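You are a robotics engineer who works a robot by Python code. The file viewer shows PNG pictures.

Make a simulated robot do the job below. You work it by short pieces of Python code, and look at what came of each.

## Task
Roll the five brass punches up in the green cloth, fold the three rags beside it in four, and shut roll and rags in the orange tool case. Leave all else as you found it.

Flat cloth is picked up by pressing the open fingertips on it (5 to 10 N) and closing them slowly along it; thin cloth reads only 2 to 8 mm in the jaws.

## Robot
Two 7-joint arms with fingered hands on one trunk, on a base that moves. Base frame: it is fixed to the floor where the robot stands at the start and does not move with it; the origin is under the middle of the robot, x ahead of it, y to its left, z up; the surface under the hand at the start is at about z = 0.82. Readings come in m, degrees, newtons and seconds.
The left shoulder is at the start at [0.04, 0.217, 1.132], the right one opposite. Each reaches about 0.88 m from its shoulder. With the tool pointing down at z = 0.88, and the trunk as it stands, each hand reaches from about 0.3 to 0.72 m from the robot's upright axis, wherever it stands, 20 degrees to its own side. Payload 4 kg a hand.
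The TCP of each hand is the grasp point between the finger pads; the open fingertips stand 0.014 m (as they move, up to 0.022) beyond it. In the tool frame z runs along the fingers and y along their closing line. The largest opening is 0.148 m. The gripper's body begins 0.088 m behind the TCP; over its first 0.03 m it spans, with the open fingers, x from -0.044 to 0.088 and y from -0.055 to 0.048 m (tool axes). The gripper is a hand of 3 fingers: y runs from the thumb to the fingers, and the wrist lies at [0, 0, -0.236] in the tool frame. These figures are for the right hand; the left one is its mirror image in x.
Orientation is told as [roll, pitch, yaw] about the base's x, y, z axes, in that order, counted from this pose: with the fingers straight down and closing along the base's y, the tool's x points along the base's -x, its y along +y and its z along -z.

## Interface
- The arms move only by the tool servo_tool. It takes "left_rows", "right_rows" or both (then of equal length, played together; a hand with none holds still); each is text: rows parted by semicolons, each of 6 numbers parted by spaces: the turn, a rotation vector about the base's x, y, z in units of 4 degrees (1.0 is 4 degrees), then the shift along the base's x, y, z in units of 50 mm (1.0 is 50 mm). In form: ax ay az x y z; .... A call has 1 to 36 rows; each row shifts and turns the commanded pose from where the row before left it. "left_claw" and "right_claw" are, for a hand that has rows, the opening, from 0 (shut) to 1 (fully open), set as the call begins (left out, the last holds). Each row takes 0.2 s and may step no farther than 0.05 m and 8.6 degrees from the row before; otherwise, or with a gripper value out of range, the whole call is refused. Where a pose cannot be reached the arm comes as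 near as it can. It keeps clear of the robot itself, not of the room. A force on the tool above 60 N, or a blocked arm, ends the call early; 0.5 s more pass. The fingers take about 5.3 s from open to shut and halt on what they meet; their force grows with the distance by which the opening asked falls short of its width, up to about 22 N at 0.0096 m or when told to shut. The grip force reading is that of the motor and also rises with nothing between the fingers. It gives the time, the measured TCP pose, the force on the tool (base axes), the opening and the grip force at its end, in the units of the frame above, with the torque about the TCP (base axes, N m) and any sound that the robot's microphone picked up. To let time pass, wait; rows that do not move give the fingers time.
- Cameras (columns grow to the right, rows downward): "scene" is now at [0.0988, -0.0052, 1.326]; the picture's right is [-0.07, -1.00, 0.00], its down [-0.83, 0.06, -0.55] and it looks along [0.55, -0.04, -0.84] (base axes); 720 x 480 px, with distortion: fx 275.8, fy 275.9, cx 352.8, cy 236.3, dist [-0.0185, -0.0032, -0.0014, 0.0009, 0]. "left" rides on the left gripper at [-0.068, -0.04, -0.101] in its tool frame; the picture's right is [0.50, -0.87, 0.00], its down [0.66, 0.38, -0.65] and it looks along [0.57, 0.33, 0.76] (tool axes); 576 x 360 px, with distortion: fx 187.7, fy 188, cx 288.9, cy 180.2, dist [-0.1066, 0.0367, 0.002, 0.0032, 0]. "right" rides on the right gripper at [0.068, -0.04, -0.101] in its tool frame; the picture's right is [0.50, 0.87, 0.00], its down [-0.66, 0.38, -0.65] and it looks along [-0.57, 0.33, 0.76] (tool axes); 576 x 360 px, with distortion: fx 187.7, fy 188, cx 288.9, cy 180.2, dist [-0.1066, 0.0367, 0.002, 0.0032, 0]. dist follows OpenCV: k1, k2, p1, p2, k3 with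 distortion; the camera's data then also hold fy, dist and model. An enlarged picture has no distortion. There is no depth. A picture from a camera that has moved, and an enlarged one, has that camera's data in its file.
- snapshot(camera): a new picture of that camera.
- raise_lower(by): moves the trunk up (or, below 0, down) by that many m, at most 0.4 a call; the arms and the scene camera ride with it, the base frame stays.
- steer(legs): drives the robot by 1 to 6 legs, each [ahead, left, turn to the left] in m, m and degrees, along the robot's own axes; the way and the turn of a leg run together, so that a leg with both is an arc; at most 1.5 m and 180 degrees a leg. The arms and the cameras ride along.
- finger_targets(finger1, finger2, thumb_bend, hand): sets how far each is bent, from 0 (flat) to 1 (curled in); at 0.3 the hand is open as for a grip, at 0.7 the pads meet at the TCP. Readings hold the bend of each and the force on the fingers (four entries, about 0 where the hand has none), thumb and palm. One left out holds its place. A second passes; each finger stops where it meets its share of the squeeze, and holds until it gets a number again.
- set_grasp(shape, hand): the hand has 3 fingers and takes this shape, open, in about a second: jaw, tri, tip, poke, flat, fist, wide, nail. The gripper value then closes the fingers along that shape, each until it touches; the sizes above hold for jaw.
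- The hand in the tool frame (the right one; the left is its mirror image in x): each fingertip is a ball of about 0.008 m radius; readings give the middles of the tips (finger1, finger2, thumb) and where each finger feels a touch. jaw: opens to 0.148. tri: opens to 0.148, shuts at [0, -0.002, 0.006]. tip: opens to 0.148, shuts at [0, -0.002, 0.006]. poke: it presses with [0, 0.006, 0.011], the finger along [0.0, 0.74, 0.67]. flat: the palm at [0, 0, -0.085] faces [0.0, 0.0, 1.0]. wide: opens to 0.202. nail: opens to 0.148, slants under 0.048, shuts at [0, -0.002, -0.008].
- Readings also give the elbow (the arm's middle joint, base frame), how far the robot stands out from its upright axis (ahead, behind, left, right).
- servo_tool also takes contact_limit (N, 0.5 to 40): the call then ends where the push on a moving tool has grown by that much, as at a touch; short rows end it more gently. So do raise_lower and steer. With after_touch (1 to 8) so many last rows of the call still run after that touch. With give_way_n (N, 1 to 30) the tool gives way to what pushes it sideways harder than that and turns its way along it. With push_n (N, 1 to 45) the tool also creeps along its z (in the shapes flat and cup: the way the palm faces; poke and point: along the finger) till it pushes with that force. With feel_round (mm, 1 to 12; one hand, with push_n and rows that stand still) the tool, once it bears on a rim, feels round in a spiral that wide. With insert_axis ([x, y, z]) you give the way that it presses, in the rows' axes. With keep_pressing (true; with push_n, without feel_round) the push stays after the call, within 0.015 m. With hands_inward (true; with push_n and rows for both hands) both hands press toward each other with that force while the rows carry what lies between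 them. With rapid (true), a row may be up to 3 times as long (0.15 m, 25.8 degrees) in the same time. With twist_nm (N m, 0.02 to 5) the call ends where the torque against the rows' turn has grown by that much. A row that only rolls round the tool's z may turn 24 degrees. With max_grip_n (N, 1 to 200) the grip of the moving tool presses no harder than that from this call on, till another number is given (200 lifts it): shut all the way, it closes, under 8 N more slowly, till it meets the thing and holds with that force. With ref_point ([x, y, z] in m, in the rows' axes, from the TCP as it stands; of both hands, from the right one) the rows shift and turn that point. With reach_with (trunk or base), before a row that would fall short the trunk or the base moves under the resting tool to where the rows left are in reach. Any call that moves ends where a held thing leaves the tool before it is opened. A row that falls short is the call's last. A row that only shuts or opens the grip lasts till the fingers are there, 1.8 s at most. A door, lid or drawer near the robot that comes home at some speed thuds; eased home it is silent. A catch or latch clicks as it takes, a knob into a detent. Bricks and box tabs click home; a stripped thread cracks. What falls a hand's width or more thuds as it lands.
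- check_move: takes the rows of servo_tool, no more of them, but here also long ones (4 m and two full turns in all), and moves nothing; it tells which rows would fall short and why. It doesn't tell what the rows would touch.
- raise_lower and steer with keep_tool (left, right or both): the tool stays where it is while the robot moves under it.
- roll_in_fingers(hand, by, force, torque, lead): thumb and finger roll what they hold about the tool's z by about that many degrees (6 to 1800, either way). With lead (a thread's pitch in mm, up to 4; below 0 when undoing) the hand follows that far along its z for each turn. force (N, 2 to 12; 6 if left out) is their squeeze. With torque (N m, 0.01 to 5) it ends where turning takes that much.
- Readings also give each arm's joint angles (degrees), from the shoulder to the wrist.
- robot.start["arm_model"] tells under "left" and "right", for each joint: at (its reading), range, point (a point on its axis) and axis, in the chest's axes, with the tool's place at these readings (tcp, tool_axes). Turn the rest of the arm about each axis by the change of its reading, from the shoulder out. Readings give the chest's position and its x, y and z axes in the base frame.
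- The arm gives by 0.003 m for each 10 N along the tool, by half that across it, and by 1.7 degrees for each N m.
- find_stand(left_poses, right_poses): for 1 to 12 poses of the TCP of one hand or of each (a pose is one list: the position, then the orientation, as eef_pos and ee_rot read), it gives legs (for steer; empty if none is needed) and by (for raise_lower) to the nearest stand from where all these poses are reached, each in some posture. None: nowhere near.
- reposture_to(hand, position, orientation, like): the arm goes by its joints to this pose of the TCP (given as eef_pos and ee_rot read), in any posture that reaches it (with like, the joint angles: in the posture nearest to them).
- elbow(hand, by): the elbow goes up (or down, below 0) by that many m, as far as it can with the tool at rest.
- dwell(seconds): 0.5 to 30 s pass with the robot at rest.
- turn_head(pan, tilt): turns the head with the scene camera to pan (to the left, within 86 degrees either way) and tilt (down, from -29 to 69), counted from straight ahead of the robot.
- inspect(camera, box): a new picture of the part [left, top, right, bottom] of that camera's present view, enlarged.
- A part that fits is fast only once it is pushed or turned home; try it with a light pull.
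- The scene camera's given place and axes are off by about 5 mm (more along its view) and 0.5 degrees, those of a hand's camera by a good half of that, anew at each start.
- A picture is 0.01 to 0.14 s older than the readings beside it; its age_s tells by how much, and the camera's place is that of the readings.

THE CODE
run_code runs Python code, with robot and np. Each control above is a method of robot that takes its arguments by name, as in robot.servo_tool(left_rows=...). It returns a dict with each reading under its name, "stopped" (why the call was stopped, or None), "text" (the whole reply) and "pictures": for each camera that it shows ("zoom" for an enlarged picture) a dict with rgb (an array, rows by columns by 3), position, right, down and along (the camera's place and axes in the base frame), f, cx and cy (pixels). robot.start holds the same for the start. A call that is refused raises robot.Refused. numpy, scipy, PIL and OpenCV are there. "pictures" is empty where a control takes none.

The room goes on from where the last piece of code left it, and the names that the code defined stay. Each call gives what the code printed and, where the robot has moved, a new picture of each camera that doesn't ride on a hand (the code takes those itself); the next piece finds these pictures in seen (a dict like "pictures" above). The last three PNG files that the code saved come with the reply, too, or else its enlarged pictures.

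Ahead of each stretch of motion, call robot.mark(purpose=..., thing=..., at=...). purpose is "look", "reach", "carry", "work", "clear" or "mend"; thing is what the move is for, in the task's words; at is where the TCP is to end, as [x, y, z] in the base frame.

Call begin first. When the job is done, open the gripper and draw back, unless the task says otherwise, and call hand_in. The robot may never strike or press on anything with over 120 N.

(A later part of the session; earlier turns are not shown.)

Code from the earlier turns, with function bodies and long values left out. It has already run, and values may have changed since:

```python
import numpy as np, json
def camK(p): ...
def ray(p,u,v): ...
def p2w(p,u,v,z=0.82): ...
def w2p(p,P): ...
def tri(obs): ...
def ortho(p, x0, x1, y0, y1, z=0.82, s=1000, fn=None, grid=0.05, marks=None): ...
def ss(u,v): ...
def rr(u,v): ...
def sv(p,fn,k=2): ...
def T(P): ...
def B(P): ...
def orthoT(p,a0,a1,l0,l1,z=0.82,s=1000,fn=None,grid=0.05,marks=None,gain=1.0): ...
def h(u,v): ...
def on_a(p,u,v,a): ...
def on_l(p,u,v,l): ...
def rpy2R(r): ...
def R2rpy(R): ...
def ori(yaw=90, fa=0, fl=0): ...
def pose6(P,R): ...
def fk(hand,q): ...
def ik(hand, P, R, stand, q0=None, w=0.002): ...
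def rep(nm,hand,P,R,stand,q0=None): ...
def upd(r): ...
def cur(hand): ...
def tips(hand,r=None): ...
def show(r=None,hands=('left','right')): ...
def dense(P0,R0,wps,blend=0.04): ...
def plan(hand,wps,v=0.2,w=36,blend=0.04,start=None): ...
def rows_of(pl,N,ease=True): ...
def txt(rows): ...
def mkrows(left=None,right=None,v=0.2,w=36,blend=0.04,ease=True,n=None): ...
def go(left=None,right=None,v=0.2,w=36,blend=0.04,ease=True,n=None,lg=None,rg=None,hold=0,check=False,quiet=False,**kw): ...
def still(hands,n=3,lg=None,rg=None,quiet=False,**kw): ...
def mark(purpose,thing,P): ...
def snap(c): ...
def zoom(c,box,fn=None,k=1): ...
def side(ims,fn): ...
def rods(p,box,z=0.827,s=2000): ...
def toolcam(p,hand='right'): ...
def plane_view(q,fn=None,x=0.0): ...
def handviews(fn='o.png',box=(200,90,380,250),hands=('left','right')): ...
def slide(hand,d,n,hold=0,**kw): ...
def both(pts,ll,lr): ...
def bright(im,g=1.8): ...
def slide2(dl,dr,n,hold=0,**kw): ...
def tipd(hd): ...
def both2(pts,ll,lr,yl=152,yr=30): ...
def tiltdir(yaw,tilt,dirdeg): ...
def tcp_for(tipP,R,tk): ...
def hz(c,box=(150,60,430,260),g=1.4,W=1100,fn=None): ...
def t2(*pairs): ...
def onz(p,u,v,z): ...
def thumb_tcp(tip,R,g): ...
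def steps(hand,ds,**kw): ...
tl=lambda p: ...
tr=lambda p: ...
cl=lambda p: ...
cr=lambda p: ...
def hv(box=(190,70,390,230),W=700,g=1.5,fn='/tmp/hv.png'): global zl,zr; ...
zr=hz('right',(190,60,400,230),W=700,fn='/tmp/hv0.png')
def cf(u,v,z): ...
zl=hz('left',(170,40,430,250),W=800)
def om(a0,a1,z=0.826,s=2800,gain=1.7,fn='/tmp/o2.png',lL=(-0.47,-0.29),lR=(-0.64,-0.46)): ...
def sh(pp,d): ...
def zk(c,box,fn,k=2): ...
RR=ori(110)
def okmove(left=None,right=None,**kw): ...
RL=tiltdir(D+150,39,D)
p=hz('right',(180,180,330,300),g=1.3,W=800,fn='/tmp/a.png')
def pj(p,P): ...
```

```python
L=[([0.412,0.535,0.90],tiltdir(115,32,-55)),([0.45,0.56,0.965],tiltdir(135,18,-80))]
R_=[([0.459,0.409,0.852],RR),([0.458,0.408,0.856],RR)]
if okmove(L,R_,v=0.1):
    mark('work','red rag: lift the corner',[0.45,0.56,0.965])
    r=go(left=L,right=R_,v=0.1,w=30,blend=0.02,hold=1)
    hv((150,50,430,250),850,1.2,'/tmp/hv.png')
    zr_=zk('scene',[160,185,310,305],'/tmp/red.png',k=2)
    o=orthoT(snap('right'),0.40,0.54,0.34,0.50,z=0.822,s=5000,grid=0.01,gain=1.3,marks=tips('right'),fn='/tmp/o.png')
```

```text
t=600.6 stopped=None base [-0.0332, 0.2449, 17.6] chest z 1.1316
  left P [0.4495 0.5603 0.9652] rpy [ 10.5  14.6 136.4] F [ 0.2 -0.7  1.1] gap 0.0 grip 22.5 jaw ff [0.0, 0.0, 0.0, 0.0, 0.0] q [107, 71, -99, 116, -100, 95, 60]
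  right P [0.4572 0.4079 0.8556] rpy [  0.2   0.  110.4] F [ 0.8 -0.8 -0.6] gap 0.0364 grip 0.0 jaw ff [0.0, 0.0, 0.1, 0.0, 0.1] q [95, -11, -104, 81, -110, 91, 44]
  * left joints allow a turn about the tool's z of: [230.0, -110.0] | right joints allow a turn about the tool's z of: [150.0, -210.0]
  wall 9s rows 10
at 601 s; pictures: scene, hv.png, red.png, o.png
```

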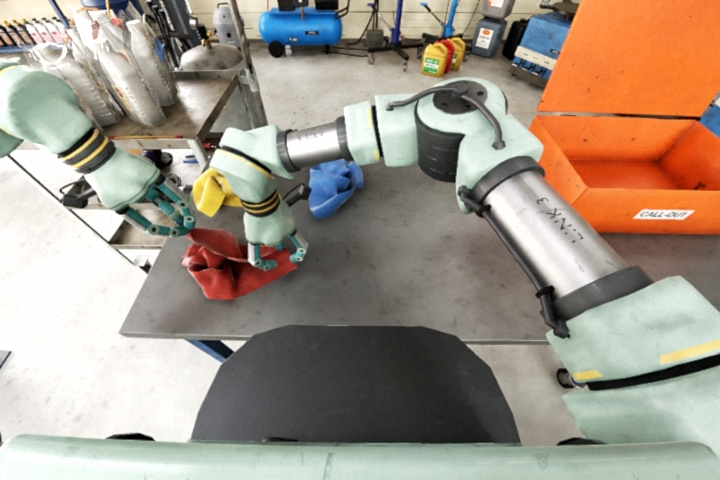

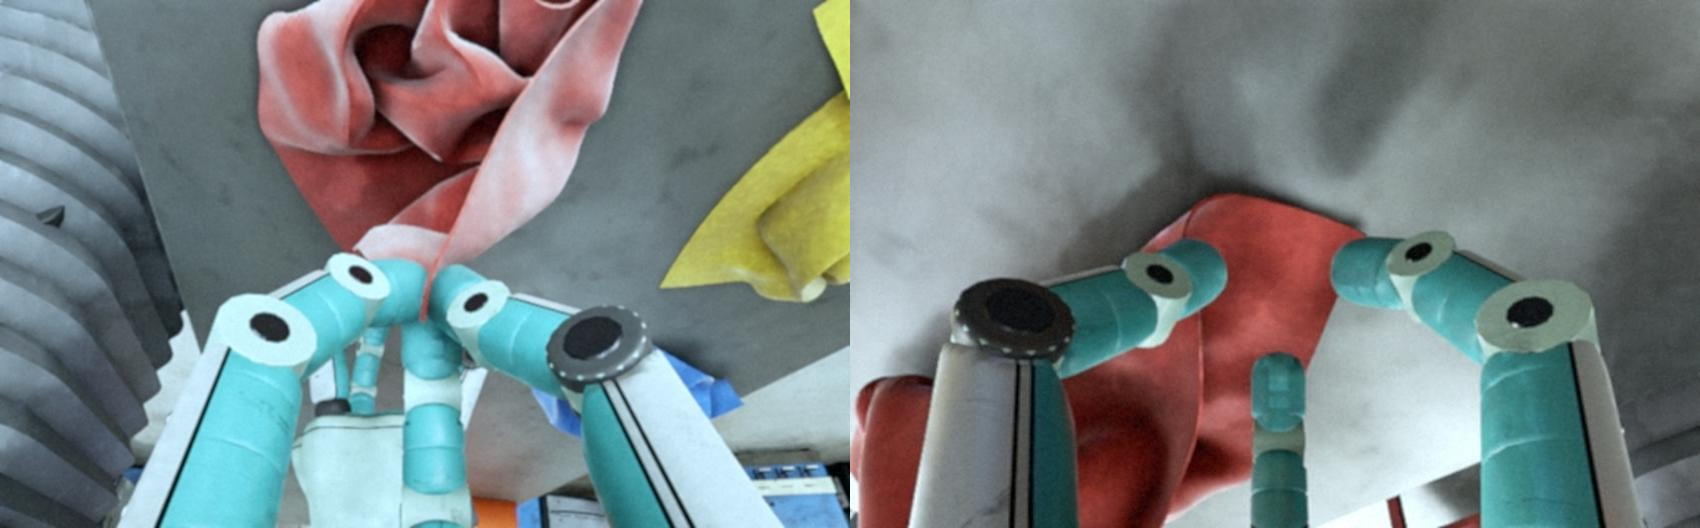

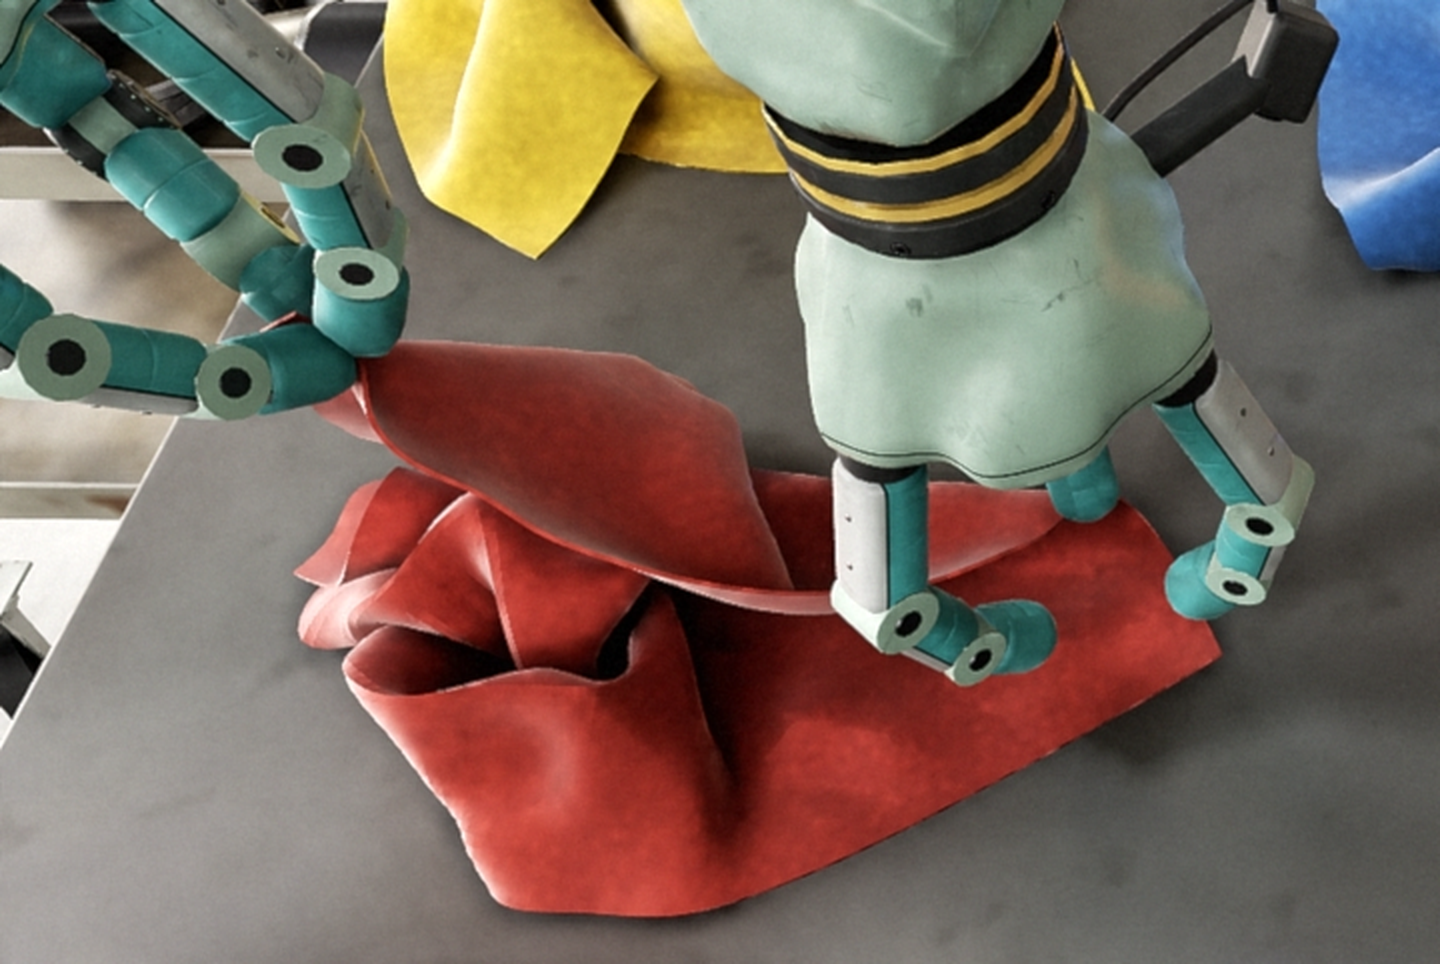

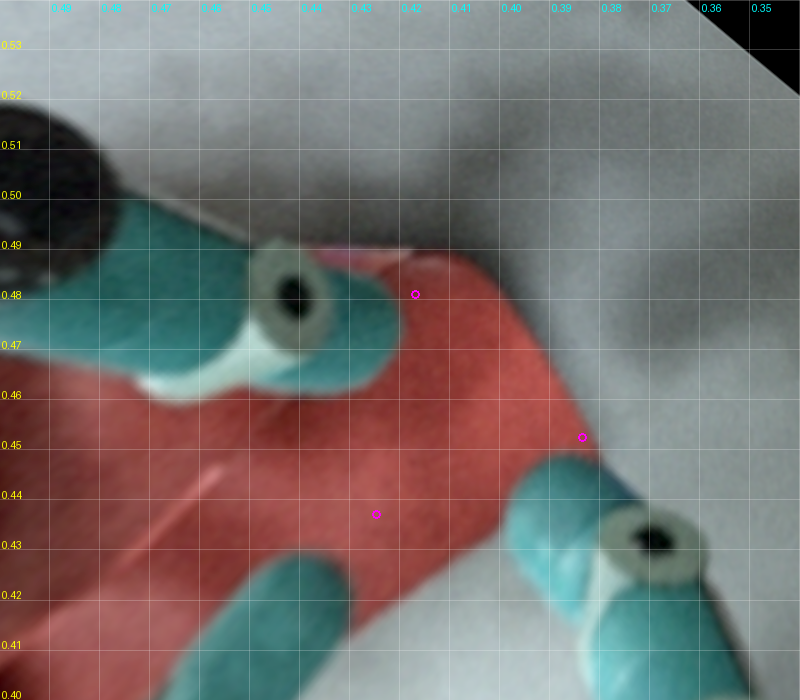

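```python
L=[([0.485,0.552,1.0],tiltdir(145,15,-90))]
R_=[([0.453,0.411,0.846],RR)]
if okmove(L,R_,v=0.1):
    mark('reach','red rag: second corner',[0.453,0.411,0.837])
    r=go(left=L,right=R_,v=0.08,w=30,quiet=True)
    r=slide('right',[0,0,-0.012],4,contact_limit=3)
    print(tips('right'))
    zr_=zk('scene',[160,185,310,305],'/tmp/red.png',k=2)
    p=hz('right',(215,90,385,240),g=1.3,W=800,fn='/tmp/a.png')
    o=orthoT(snap('right'),0.40,0.54,0.34,0.50,z=0.822,s=5000,grid=0.01,gain=1.3,marks=tips('right'),fn='/tmp/o.png')
```

```text
t=604.0 stopped=stopped in row 4 (right hand): the force on the tool changed by as much as was asked; the commanded pose now lies on the row's line, as far along as the tool got base [-0.0332, 0.2449, 17.6] chest z 1.1316
  right P [0.4537 0.4108 0.8359] rpy [ -0.2   0.2 109.9] F [ 0.6 -0.3  2.1] gap 0.0365 grip 0.0 jaw ff [0.0, 0.0, 0.1, 0.0, 0.0] q [93, -12, -105, 81, -111, 89, 46]
  * right joints allow a turn about the tool's z of: [150.0, -220.0] | stopped in row 4 (right hand): the force on the tool changed by as much as was asked; the commanded pose now lies on the row's line, as far along as the tool got
[[0.4489 0.3865 0.8297]
 [0.4339 0.4277 0.8304]
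 [0.4777 0.4197 0.8298]]
at 604 s; pictures: scene, red.png, a.png, o.png
```

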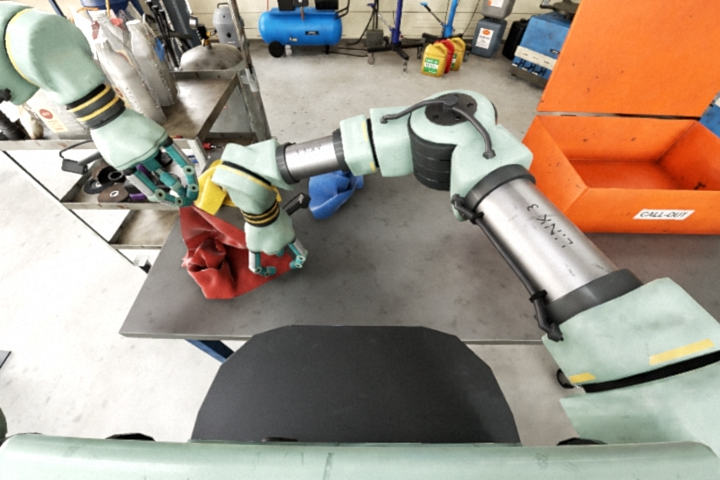

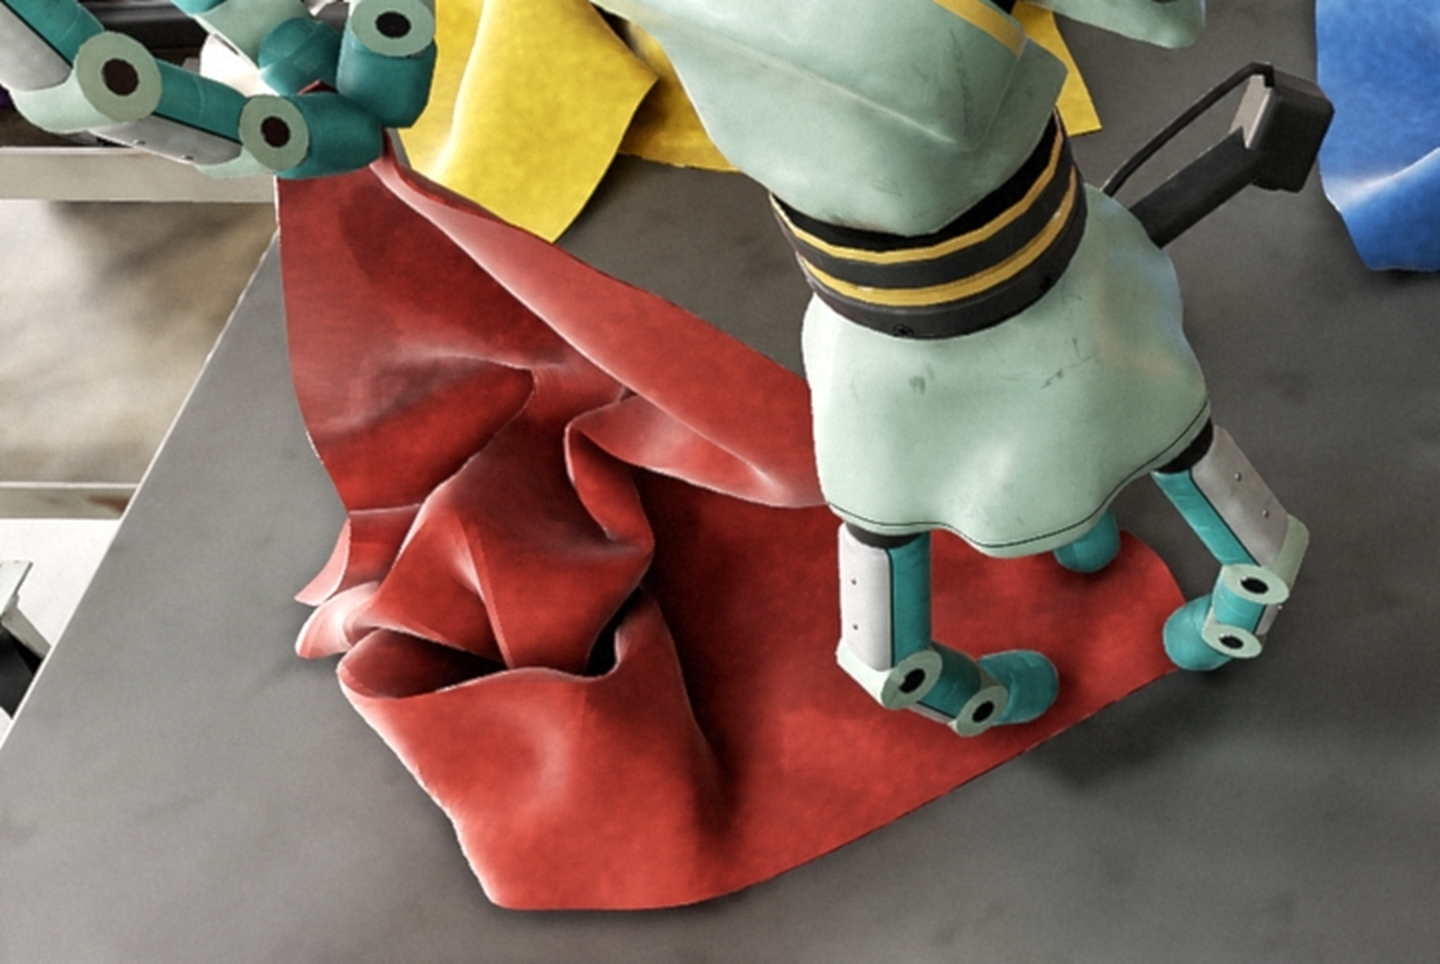

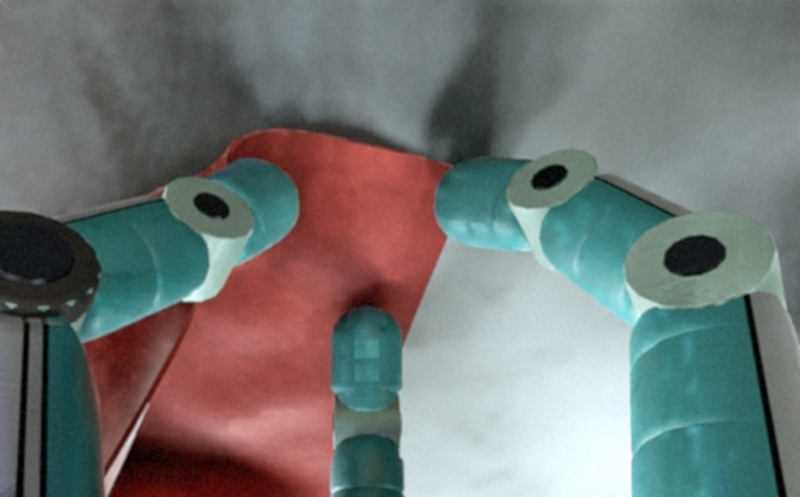

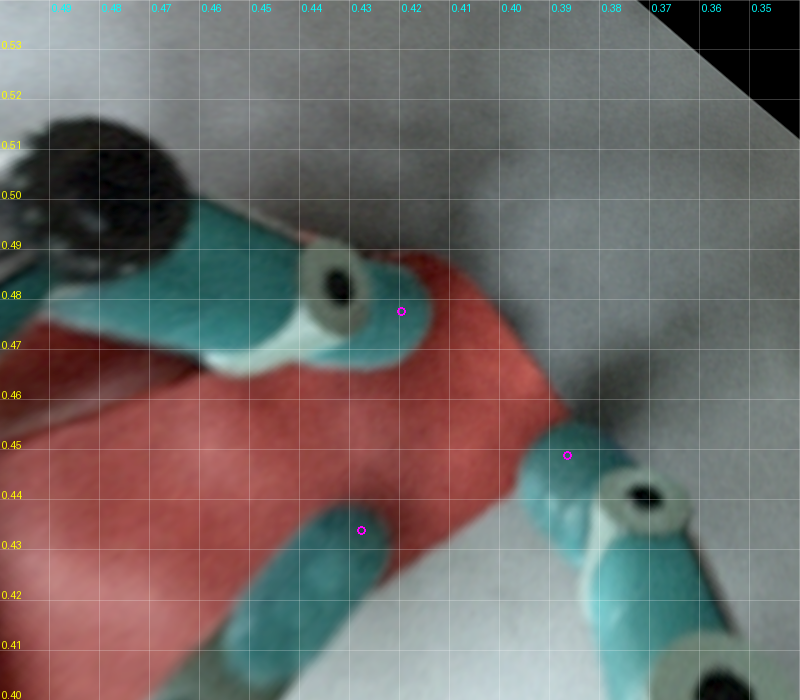

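```python
mark('work','red rag: pinch the second corner',[0.455,0.416,0.836])
r=still('right',2,push_n=6,quiet=True)
r=slide('right',[0.002,0.005,0],7,hold=1,right_claw=0,push_n=6)
tipd('right')
p=hz('right',(215,90,385,240),g=1.3,W=800,fn='/tmp/a.png')
zr_=zk('scene',[200,225,320,305],'/tmp/red.png',k=2)
```

```text
t=608.7 stopped=None base [-0.0332, 0.2449, 17.6] chest z 1.1316
  right P [0.4555 0.4163 0.837 ] rpy [ -0.1   0.2 109.8] F [-0.7 -0.4  5.3] gap 0.0004 grip 21.9 jaw ff [0.0, 0.0, 0.0, 0.1, 0.1] q [93, -13, -105, 79, -111, 90, 45]
  * right joints allow a turn about the tool's z of: [150.0, -220.0]
right tip dist [0.0162, 0.0163, 0.0102] mid [0.4556 0.4145 0.8315]
at 609 s; pictures: scene, a.png, red.png
```

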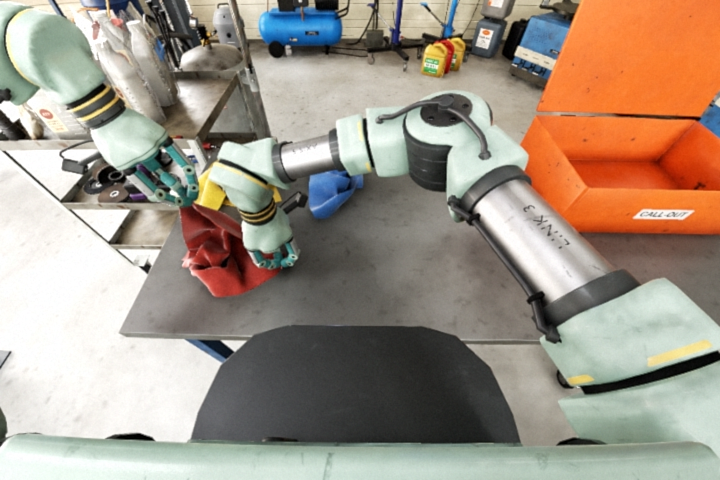

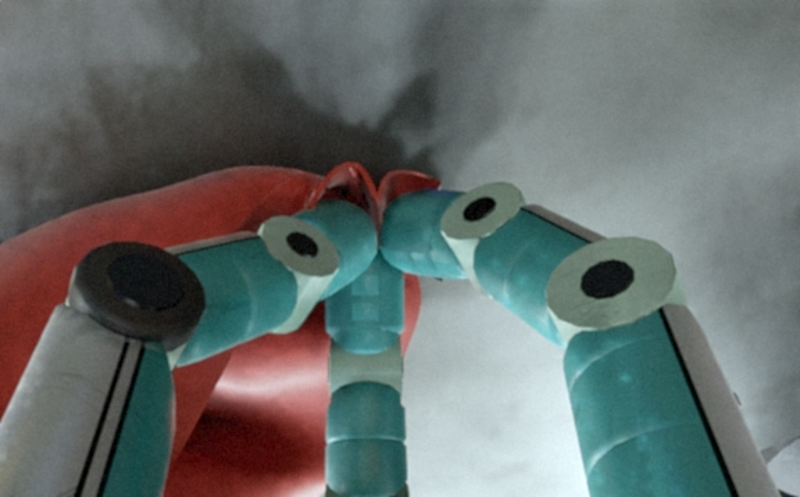

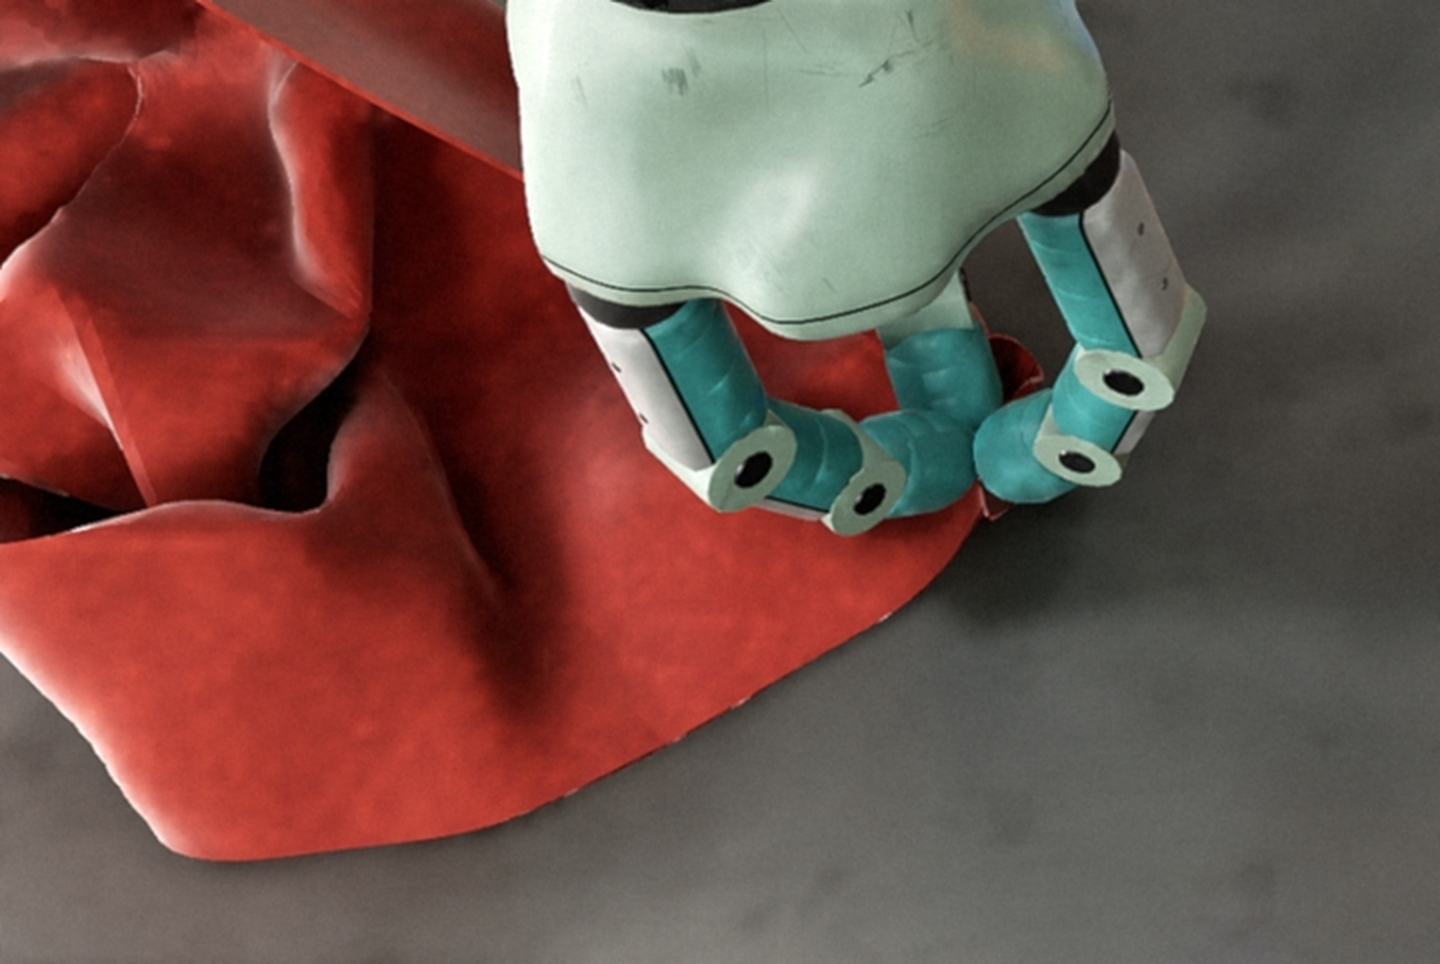

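```python
RLh=tiltdir(150,15,-90); RRh=ori(155)
L=[([0.48,0.555,1.07],RLh),([0.455,0.48,1.15],RLh),([0.43,0.355,1.16],RLh)]
R_=[([0.455,0.39,0.93],ori(122)),([0.455,0.345,1.05],ori(140)),([0.45,0.268,1.15],RRh),([0.43,0.14,1.16],RRh)]
def sync(Lw,Rw,v=0.2,w=36,blend=0.04):
    rows=mkrows(Lw,Rw,v,w,blend,True,None)
    Pl=cur('left')[0]+np.array([T(x) for x in np.cumsum(rows['left'][:,3:]*0.05,0)])
    Pr=cur('right')[0]+np.array([T(x) for x in np.cumsum(rows['right'][:,3:]*0.05,0)])
    return np.linalg.norm(Pl-Pr,axis=1).round(3)
print(sync(L,R_,v=0.18))
print(okmove(L,R_,v=0.18))
```

```text
[0.213 0.212 0.212 0.207 0.198 0.186 0.179 0.174 0.17  0.168 0.176 0.189 0.202 0.211 0.215]
True
at 609 s; pictures: scene
```

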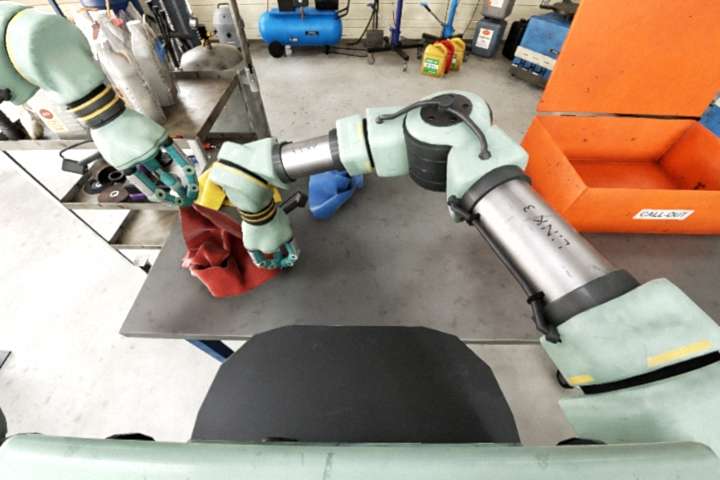

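```python
mark('carry','red rag',[0.43,0.14,1.16])
r=go(left=L,right=R_,v=0.18,hold=3)
tipd('left'); tipd('right')
zr_=zk('scene',[200,90,520,330],'/tmp/red.png',k=2)
hv((100,0,476,300),850,1.1,'/tmp/hv.png')
```

```text
t=613.3 stopped=None base [-0.0332, 0.2449, 17.6] chest z 1.1307
  left P [0.4303 0.3549 1.1601] rpy [ 13.1   7.2 150.9] F [ 0.2 -0.4 -0.1] gap 0.0 grip 21.7 jaw ff [0.0, 0.1, 0.0, 0.0, 0.0] q [124, 37, -86, 106, -88, 109, 99]
  right P [0.4307 0.1402 1.1574] rpy [  0.    0.  155.1] F [ 0.5 -0.5 -0.2] gap 0.0004 grip 21.9 jaw ff [0.0, 0.0, 0.0, 0.1, 0.0] q [132, 29, -97, 104, -90, 117, -29]
  * left joints allow a turn about the tool's z of: [270.0, -70.0] | right joints allow a turn about the tool's z of: [200.0, -140.0]
  wall 13s rows 18
left tip dist [0.0128, 0.013, 0.0096] mid [0.4278 0.3509 1.154 ]
right tip dist [0.0153, 0.0153, 0.0102] mid [0.4319 0.1393 1.1519]
at 614 s; pictures: scene, red.png, hv.png
```

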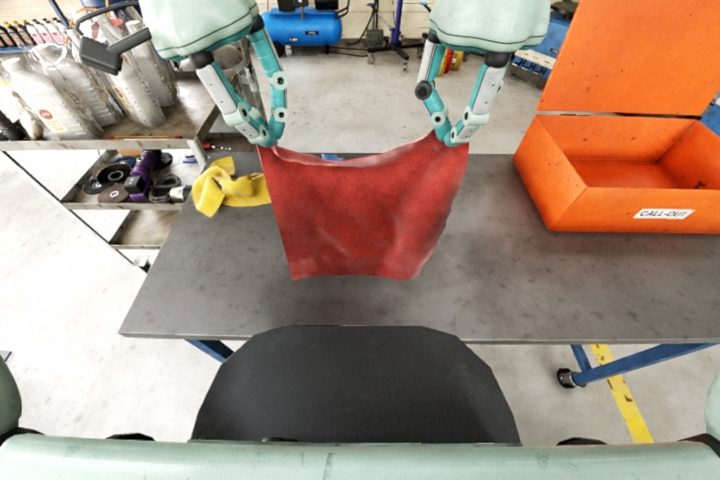

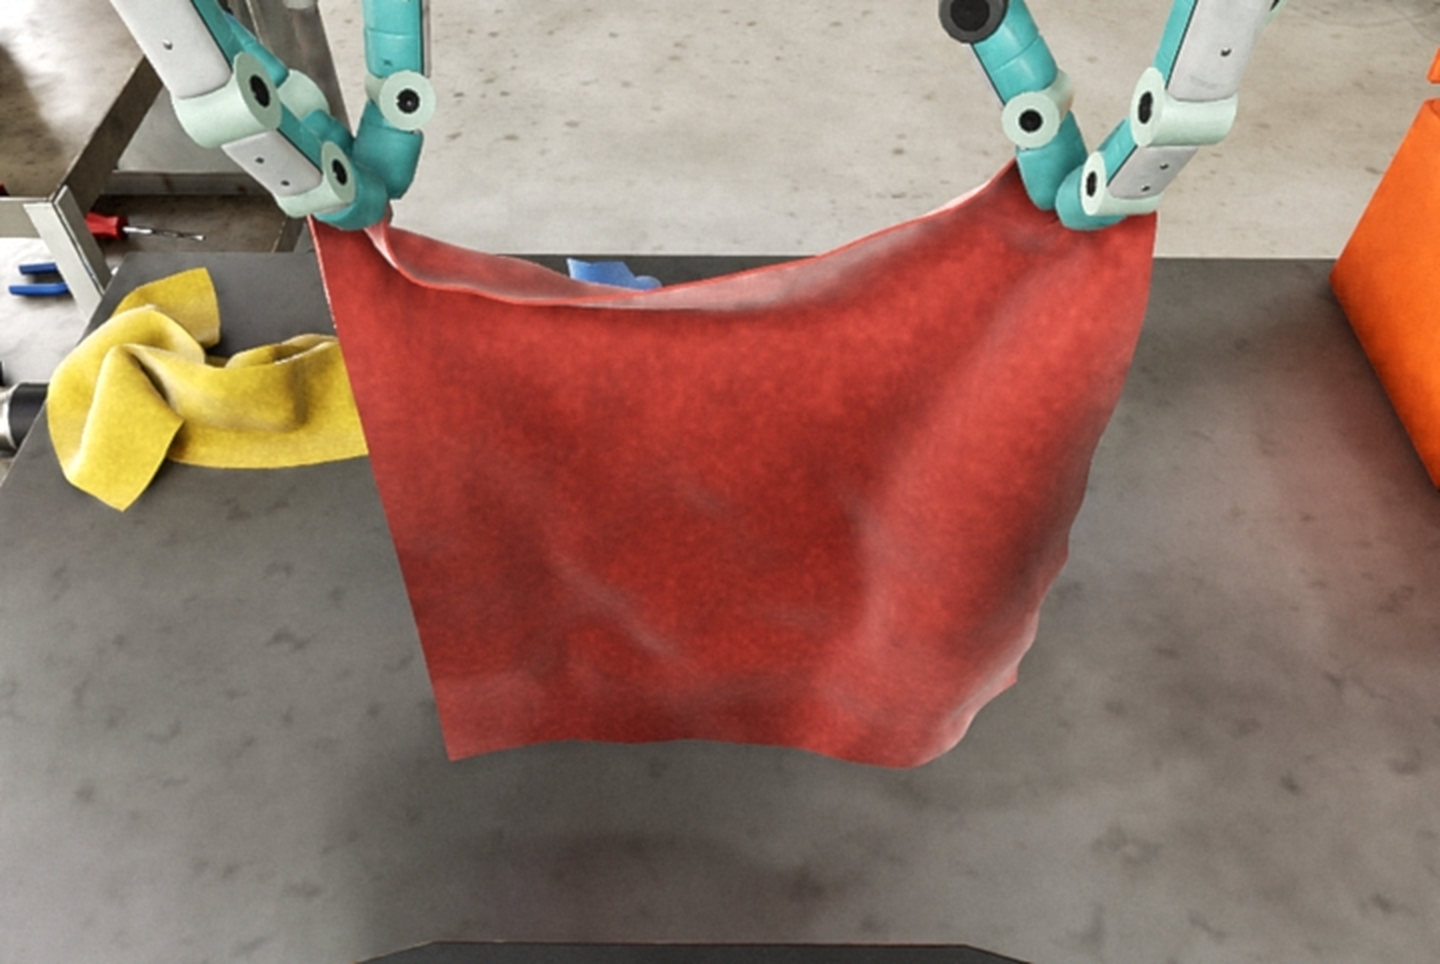

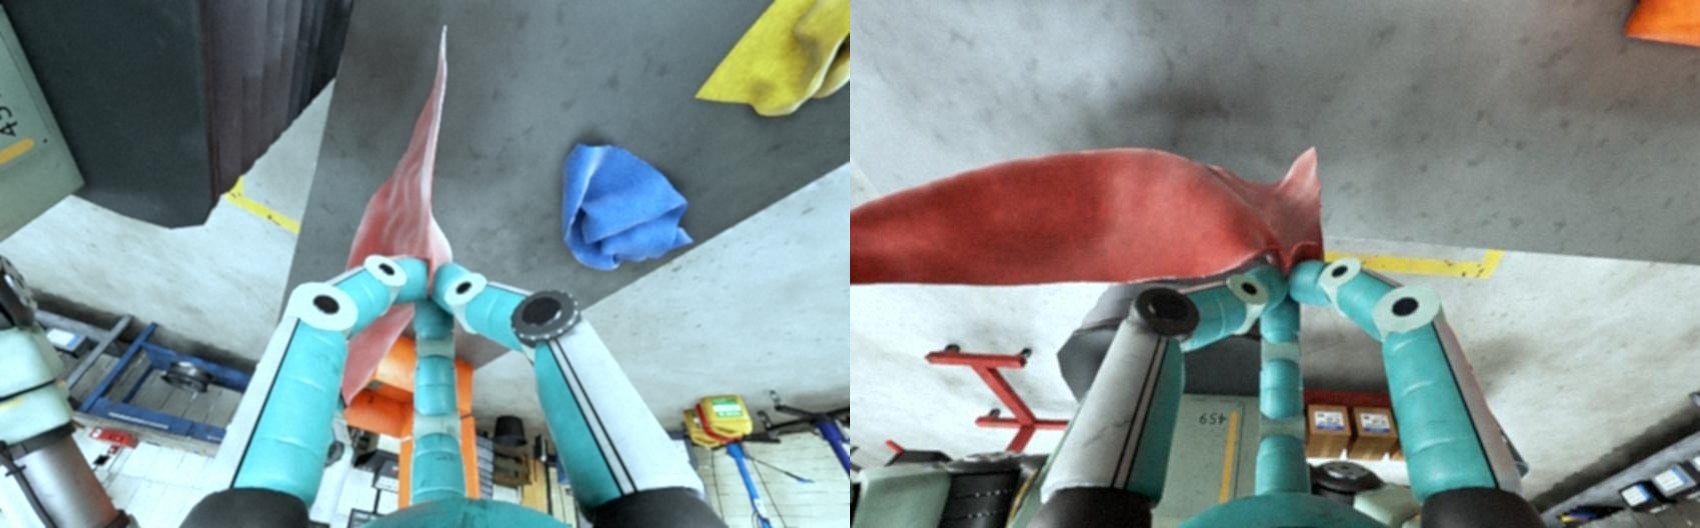

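```python
BL=t2((zr_,(450,760)),(zl,(444,27))); BR=t2((zr_,(1017,683)),(zr,(462,147))); print(BL,BR)
print('len left',np.linalg.norm(BL[0]-cur('left')[0]),'right',np.linalg.norm(BR[0]-cur('right')[0]))
def ona(p,u,v,a):
    P0=onz(p,u,v,0.8); o=T(np.array(p['position'])); return (o+(P0-o)*(a-o[0])/(P0[0]-o[0])).round(3)
E=[ona(zr_,u,v,0.425) for u,v in [(365,215),(400,270),(480,297),(600,302),(720,275),(830,250),(930,215),(1015,165),(1060,200)]]
print(E, sum(np.linalg.norm(E[i+1]-E[i]) for i in range(len(E)-1)))
print([onz(zr_,u,v,BL[0][2]) for u,v in [(450,760),(570,740),(720,742),(910,768),(965,725),(1017,683)]])
```

```text
(array([0.3925, 0.3687, 0.8655]), [0.0024, 0.0024]) (array([0.4334, 0.0995, 0.8794]), [0.0071, 0.0071])
len left 0.2973415329814235 right 0.28097593595066583
[array([0.425, 0.348, 1.142]), array([0.425, 0.342, 1.123]), array([0.425, 0.319, 1.113]), array([0.425, 0.281, 1.111]), array([0.425, 0.243, 1.122]), array([0.425, 0.209, 1.131]), array([0.425, 0.181, 1.143]), array([0.425, 0.16 , 1.159]), array([0.425, 0.144, 1.148])] 0.2340687559411554
[array([0.3942, 0.3669, 0.8655]), array([0.4058, 0.3103, 0.8655]), array([0.4056, 0.2374, 0.8655]), array([0.3925, 0.1468, 0.8655]), array([0.4165, 0.1173, 0.8655]), array([0.4412, 0.0876, 0.8655])]
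at 614 s; pictures: none, as the robot has not moved
```

```python
lL,lR=0.312,0.077
prof=[(0.372,1.145),(0.375,1.122),(0.44,1.075),(0.53,1.005),(0.61,0.945)]
L=[([a,lL,z_],RLh) for a,z_ in prof]
R_=[([a,lR,z_-0.006],ori(155)) for a,z_ in prof]
print(sync(L,R_,v=0.14,blend=0.02))
if okmove(L,R_,v=0.14,blend=0.02):
    mark('work','red rag: lay the lower half flat',[0.61,lR,0.94])
    r=go(left=L,right=R_,v=0.14,blend=0.02,hold=2)
    zr_=zk('scene',[260,130,520,330],'/tmp/red.png',k=2)
    o=orthoT(snap('scene'),0.30,0.70,-0.05,0.42,z=0.822,s=2500,grid=0.02,fn='/tmp/o.png',marks=[cur('left')[0],cur('right')[0]])
```

```text
[0.216 0.22  0.224 0.233 0.235 0.235 0.235 0.235 0.235 0.235 0.235 0.235 0.235 0.235 0.235 0.235 0.235]
t=618.4 stopped=None base [-0.0332, 0.2449, 17.6] chest z 1.1307
  left P [0.6096 0.3121 0.944 ] rpy [ 12.9   7.5 150.8] F [ 1.  -1.8  1.8] gap 0.0 grip 21.4 jaw ff [0.0, 0.0, 0.0, 0.1, 0.1] q [99, 23, -97, 78, -99, 90, 86]
  right P [0.6097 0.0759 0.9385] rpy [  0.1  -0.4 155.1] F [-0.3 -0.3 -0.1] gap 0.0004 grip 22.2 jaw ff [0.0, 0.0, 0.0, 0.0, 0.1] q [106, 29, -109, 81, -105, 98, -45]
  * left joints allow a turn about the tool's z of: [250.0, -90.0] | right joints allow a turn about the tool's z of: [240.0, -120.0]
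  wall 13s rows 19
at 618 s; pictures: scene, red.png, o.png
```

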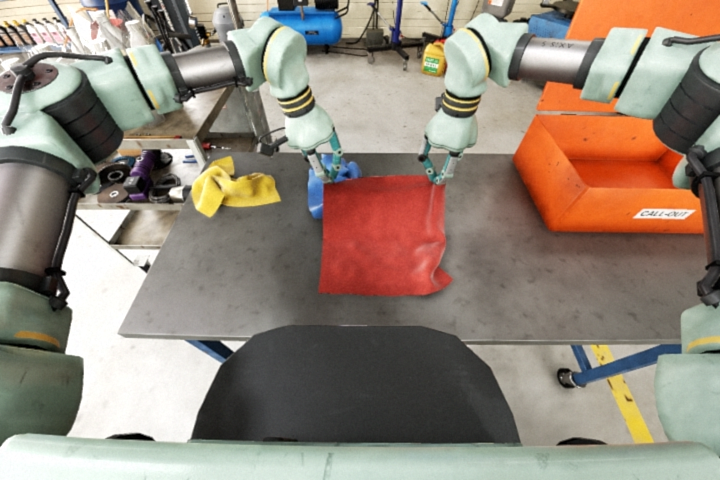

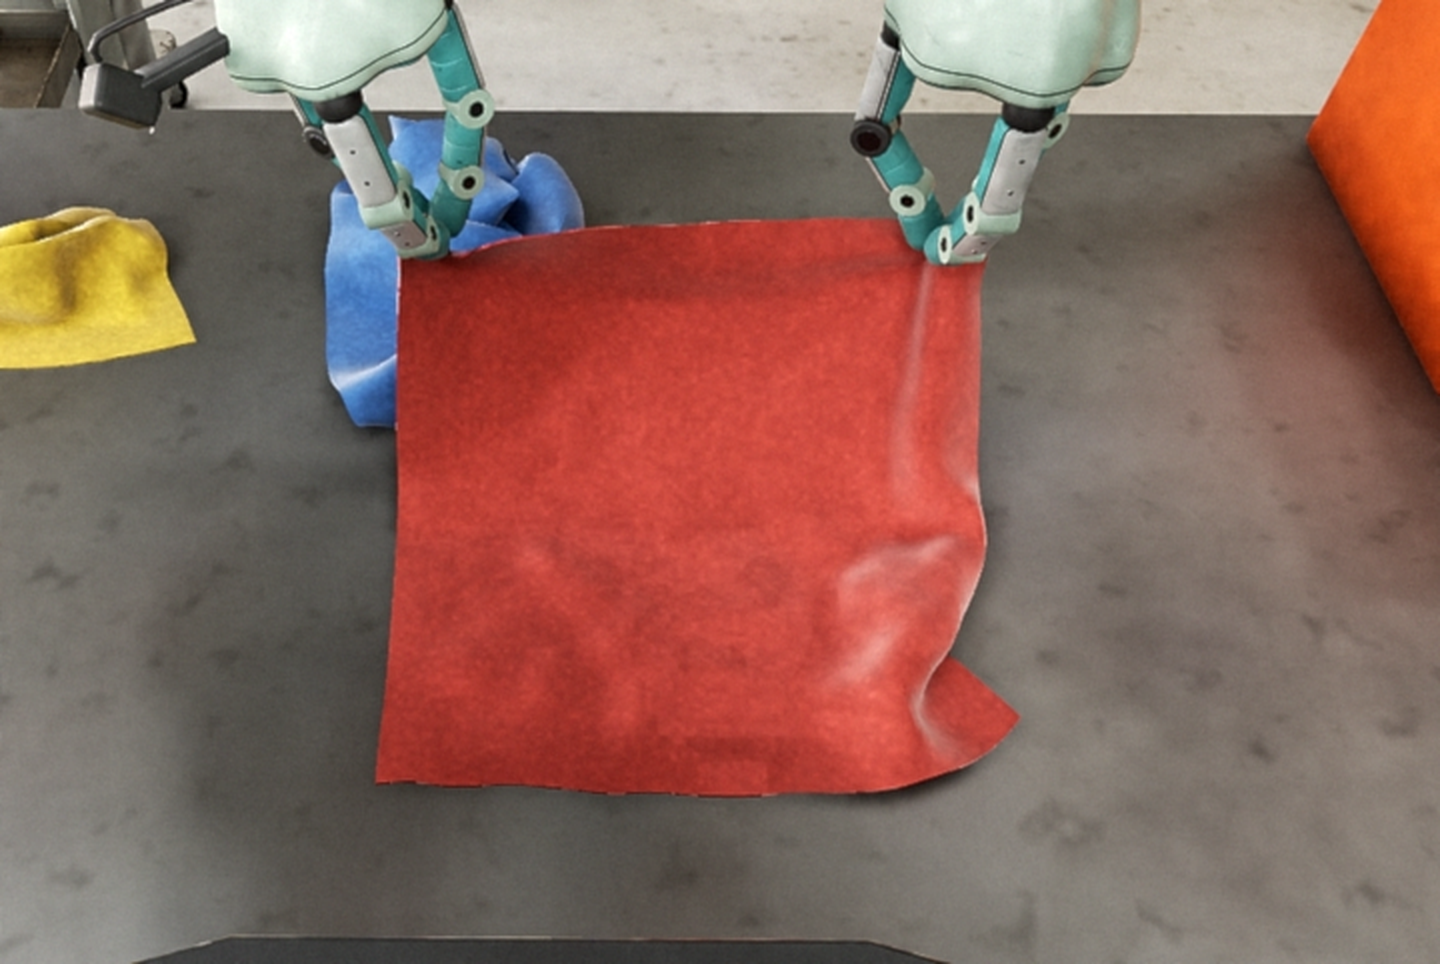

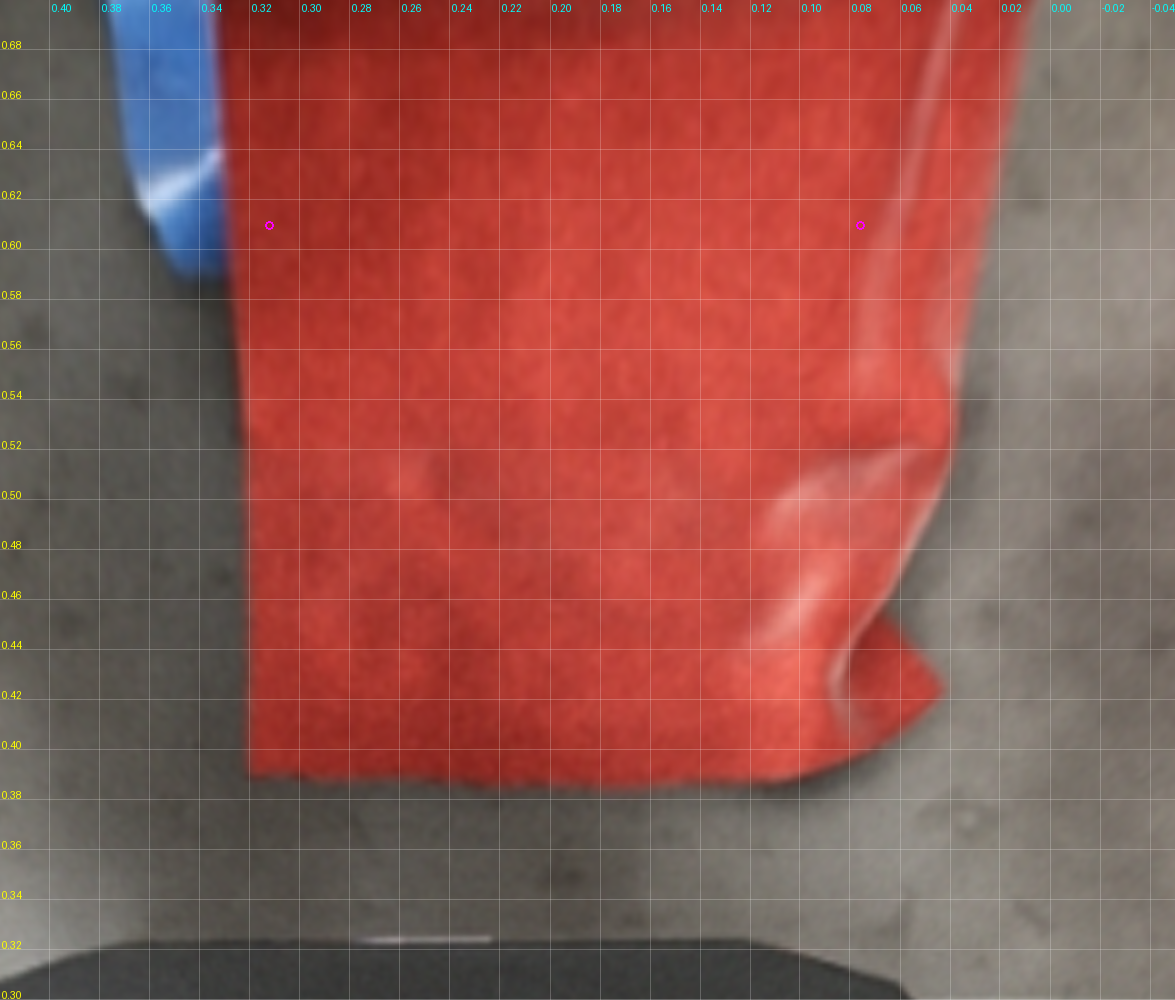

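```python
prof=[(0.52,1.03),(0.44,1.095),(0.405,1.135)]
L=[([a,lL,z_],RLh) for a,z_ in prof]
R_=[([a,lR-0.004,z_-0.004],ori(y_)) for (a,z_),y_ in zip(prof,(135,118,108))]
if okmove(L,R_,v=0.16,blend=0.02):
    mark('mend','red rag: free the tucked corner',[0.405,lR,1.13])
    r=go(left=L,right=R_,v=0.16,blend=0.02,hold=2)
    zr_=zk('scene',[250,120,560,340],'/tmp/red.png',k=2)
    hv((100,0,476,300),850,1.1,'/tmp/hv.png')
```

```text
t=621.1 stopped=None base [-0.0332, 0.2449, 17.6] chest z 1.131
  left P [0.4052 0.3115 1.1358] rpy [ 12.9   7.5 150.9] F [ 0.8 -2.9  0.5] gap 0.0 grip 22.0 jaw ff [0.0, 0.0, 0.0, 0.0, 0.0] q [121, 33, -84, 113, -87, 102, 112]
  right P [0.4054 0.0731 1.1319] rpy [  0.1  -0.1 107.8] F [ 0.5  1.2 -0.8] gap 0.0004 grip 22.2 jaw ff [0.0, 0.0, 0.0, 0.1, 0.0] q [130, 41, -94, 115, -95, 120, 17]
  * left joints allow a turn about the tool's z of: [280.0, -60.0] | right joints allow a turn about the tool's z of: [170.0, -190.0]
  wall 7s rows 13
at 622 s; pictures: scene, red.png, hv.png
```

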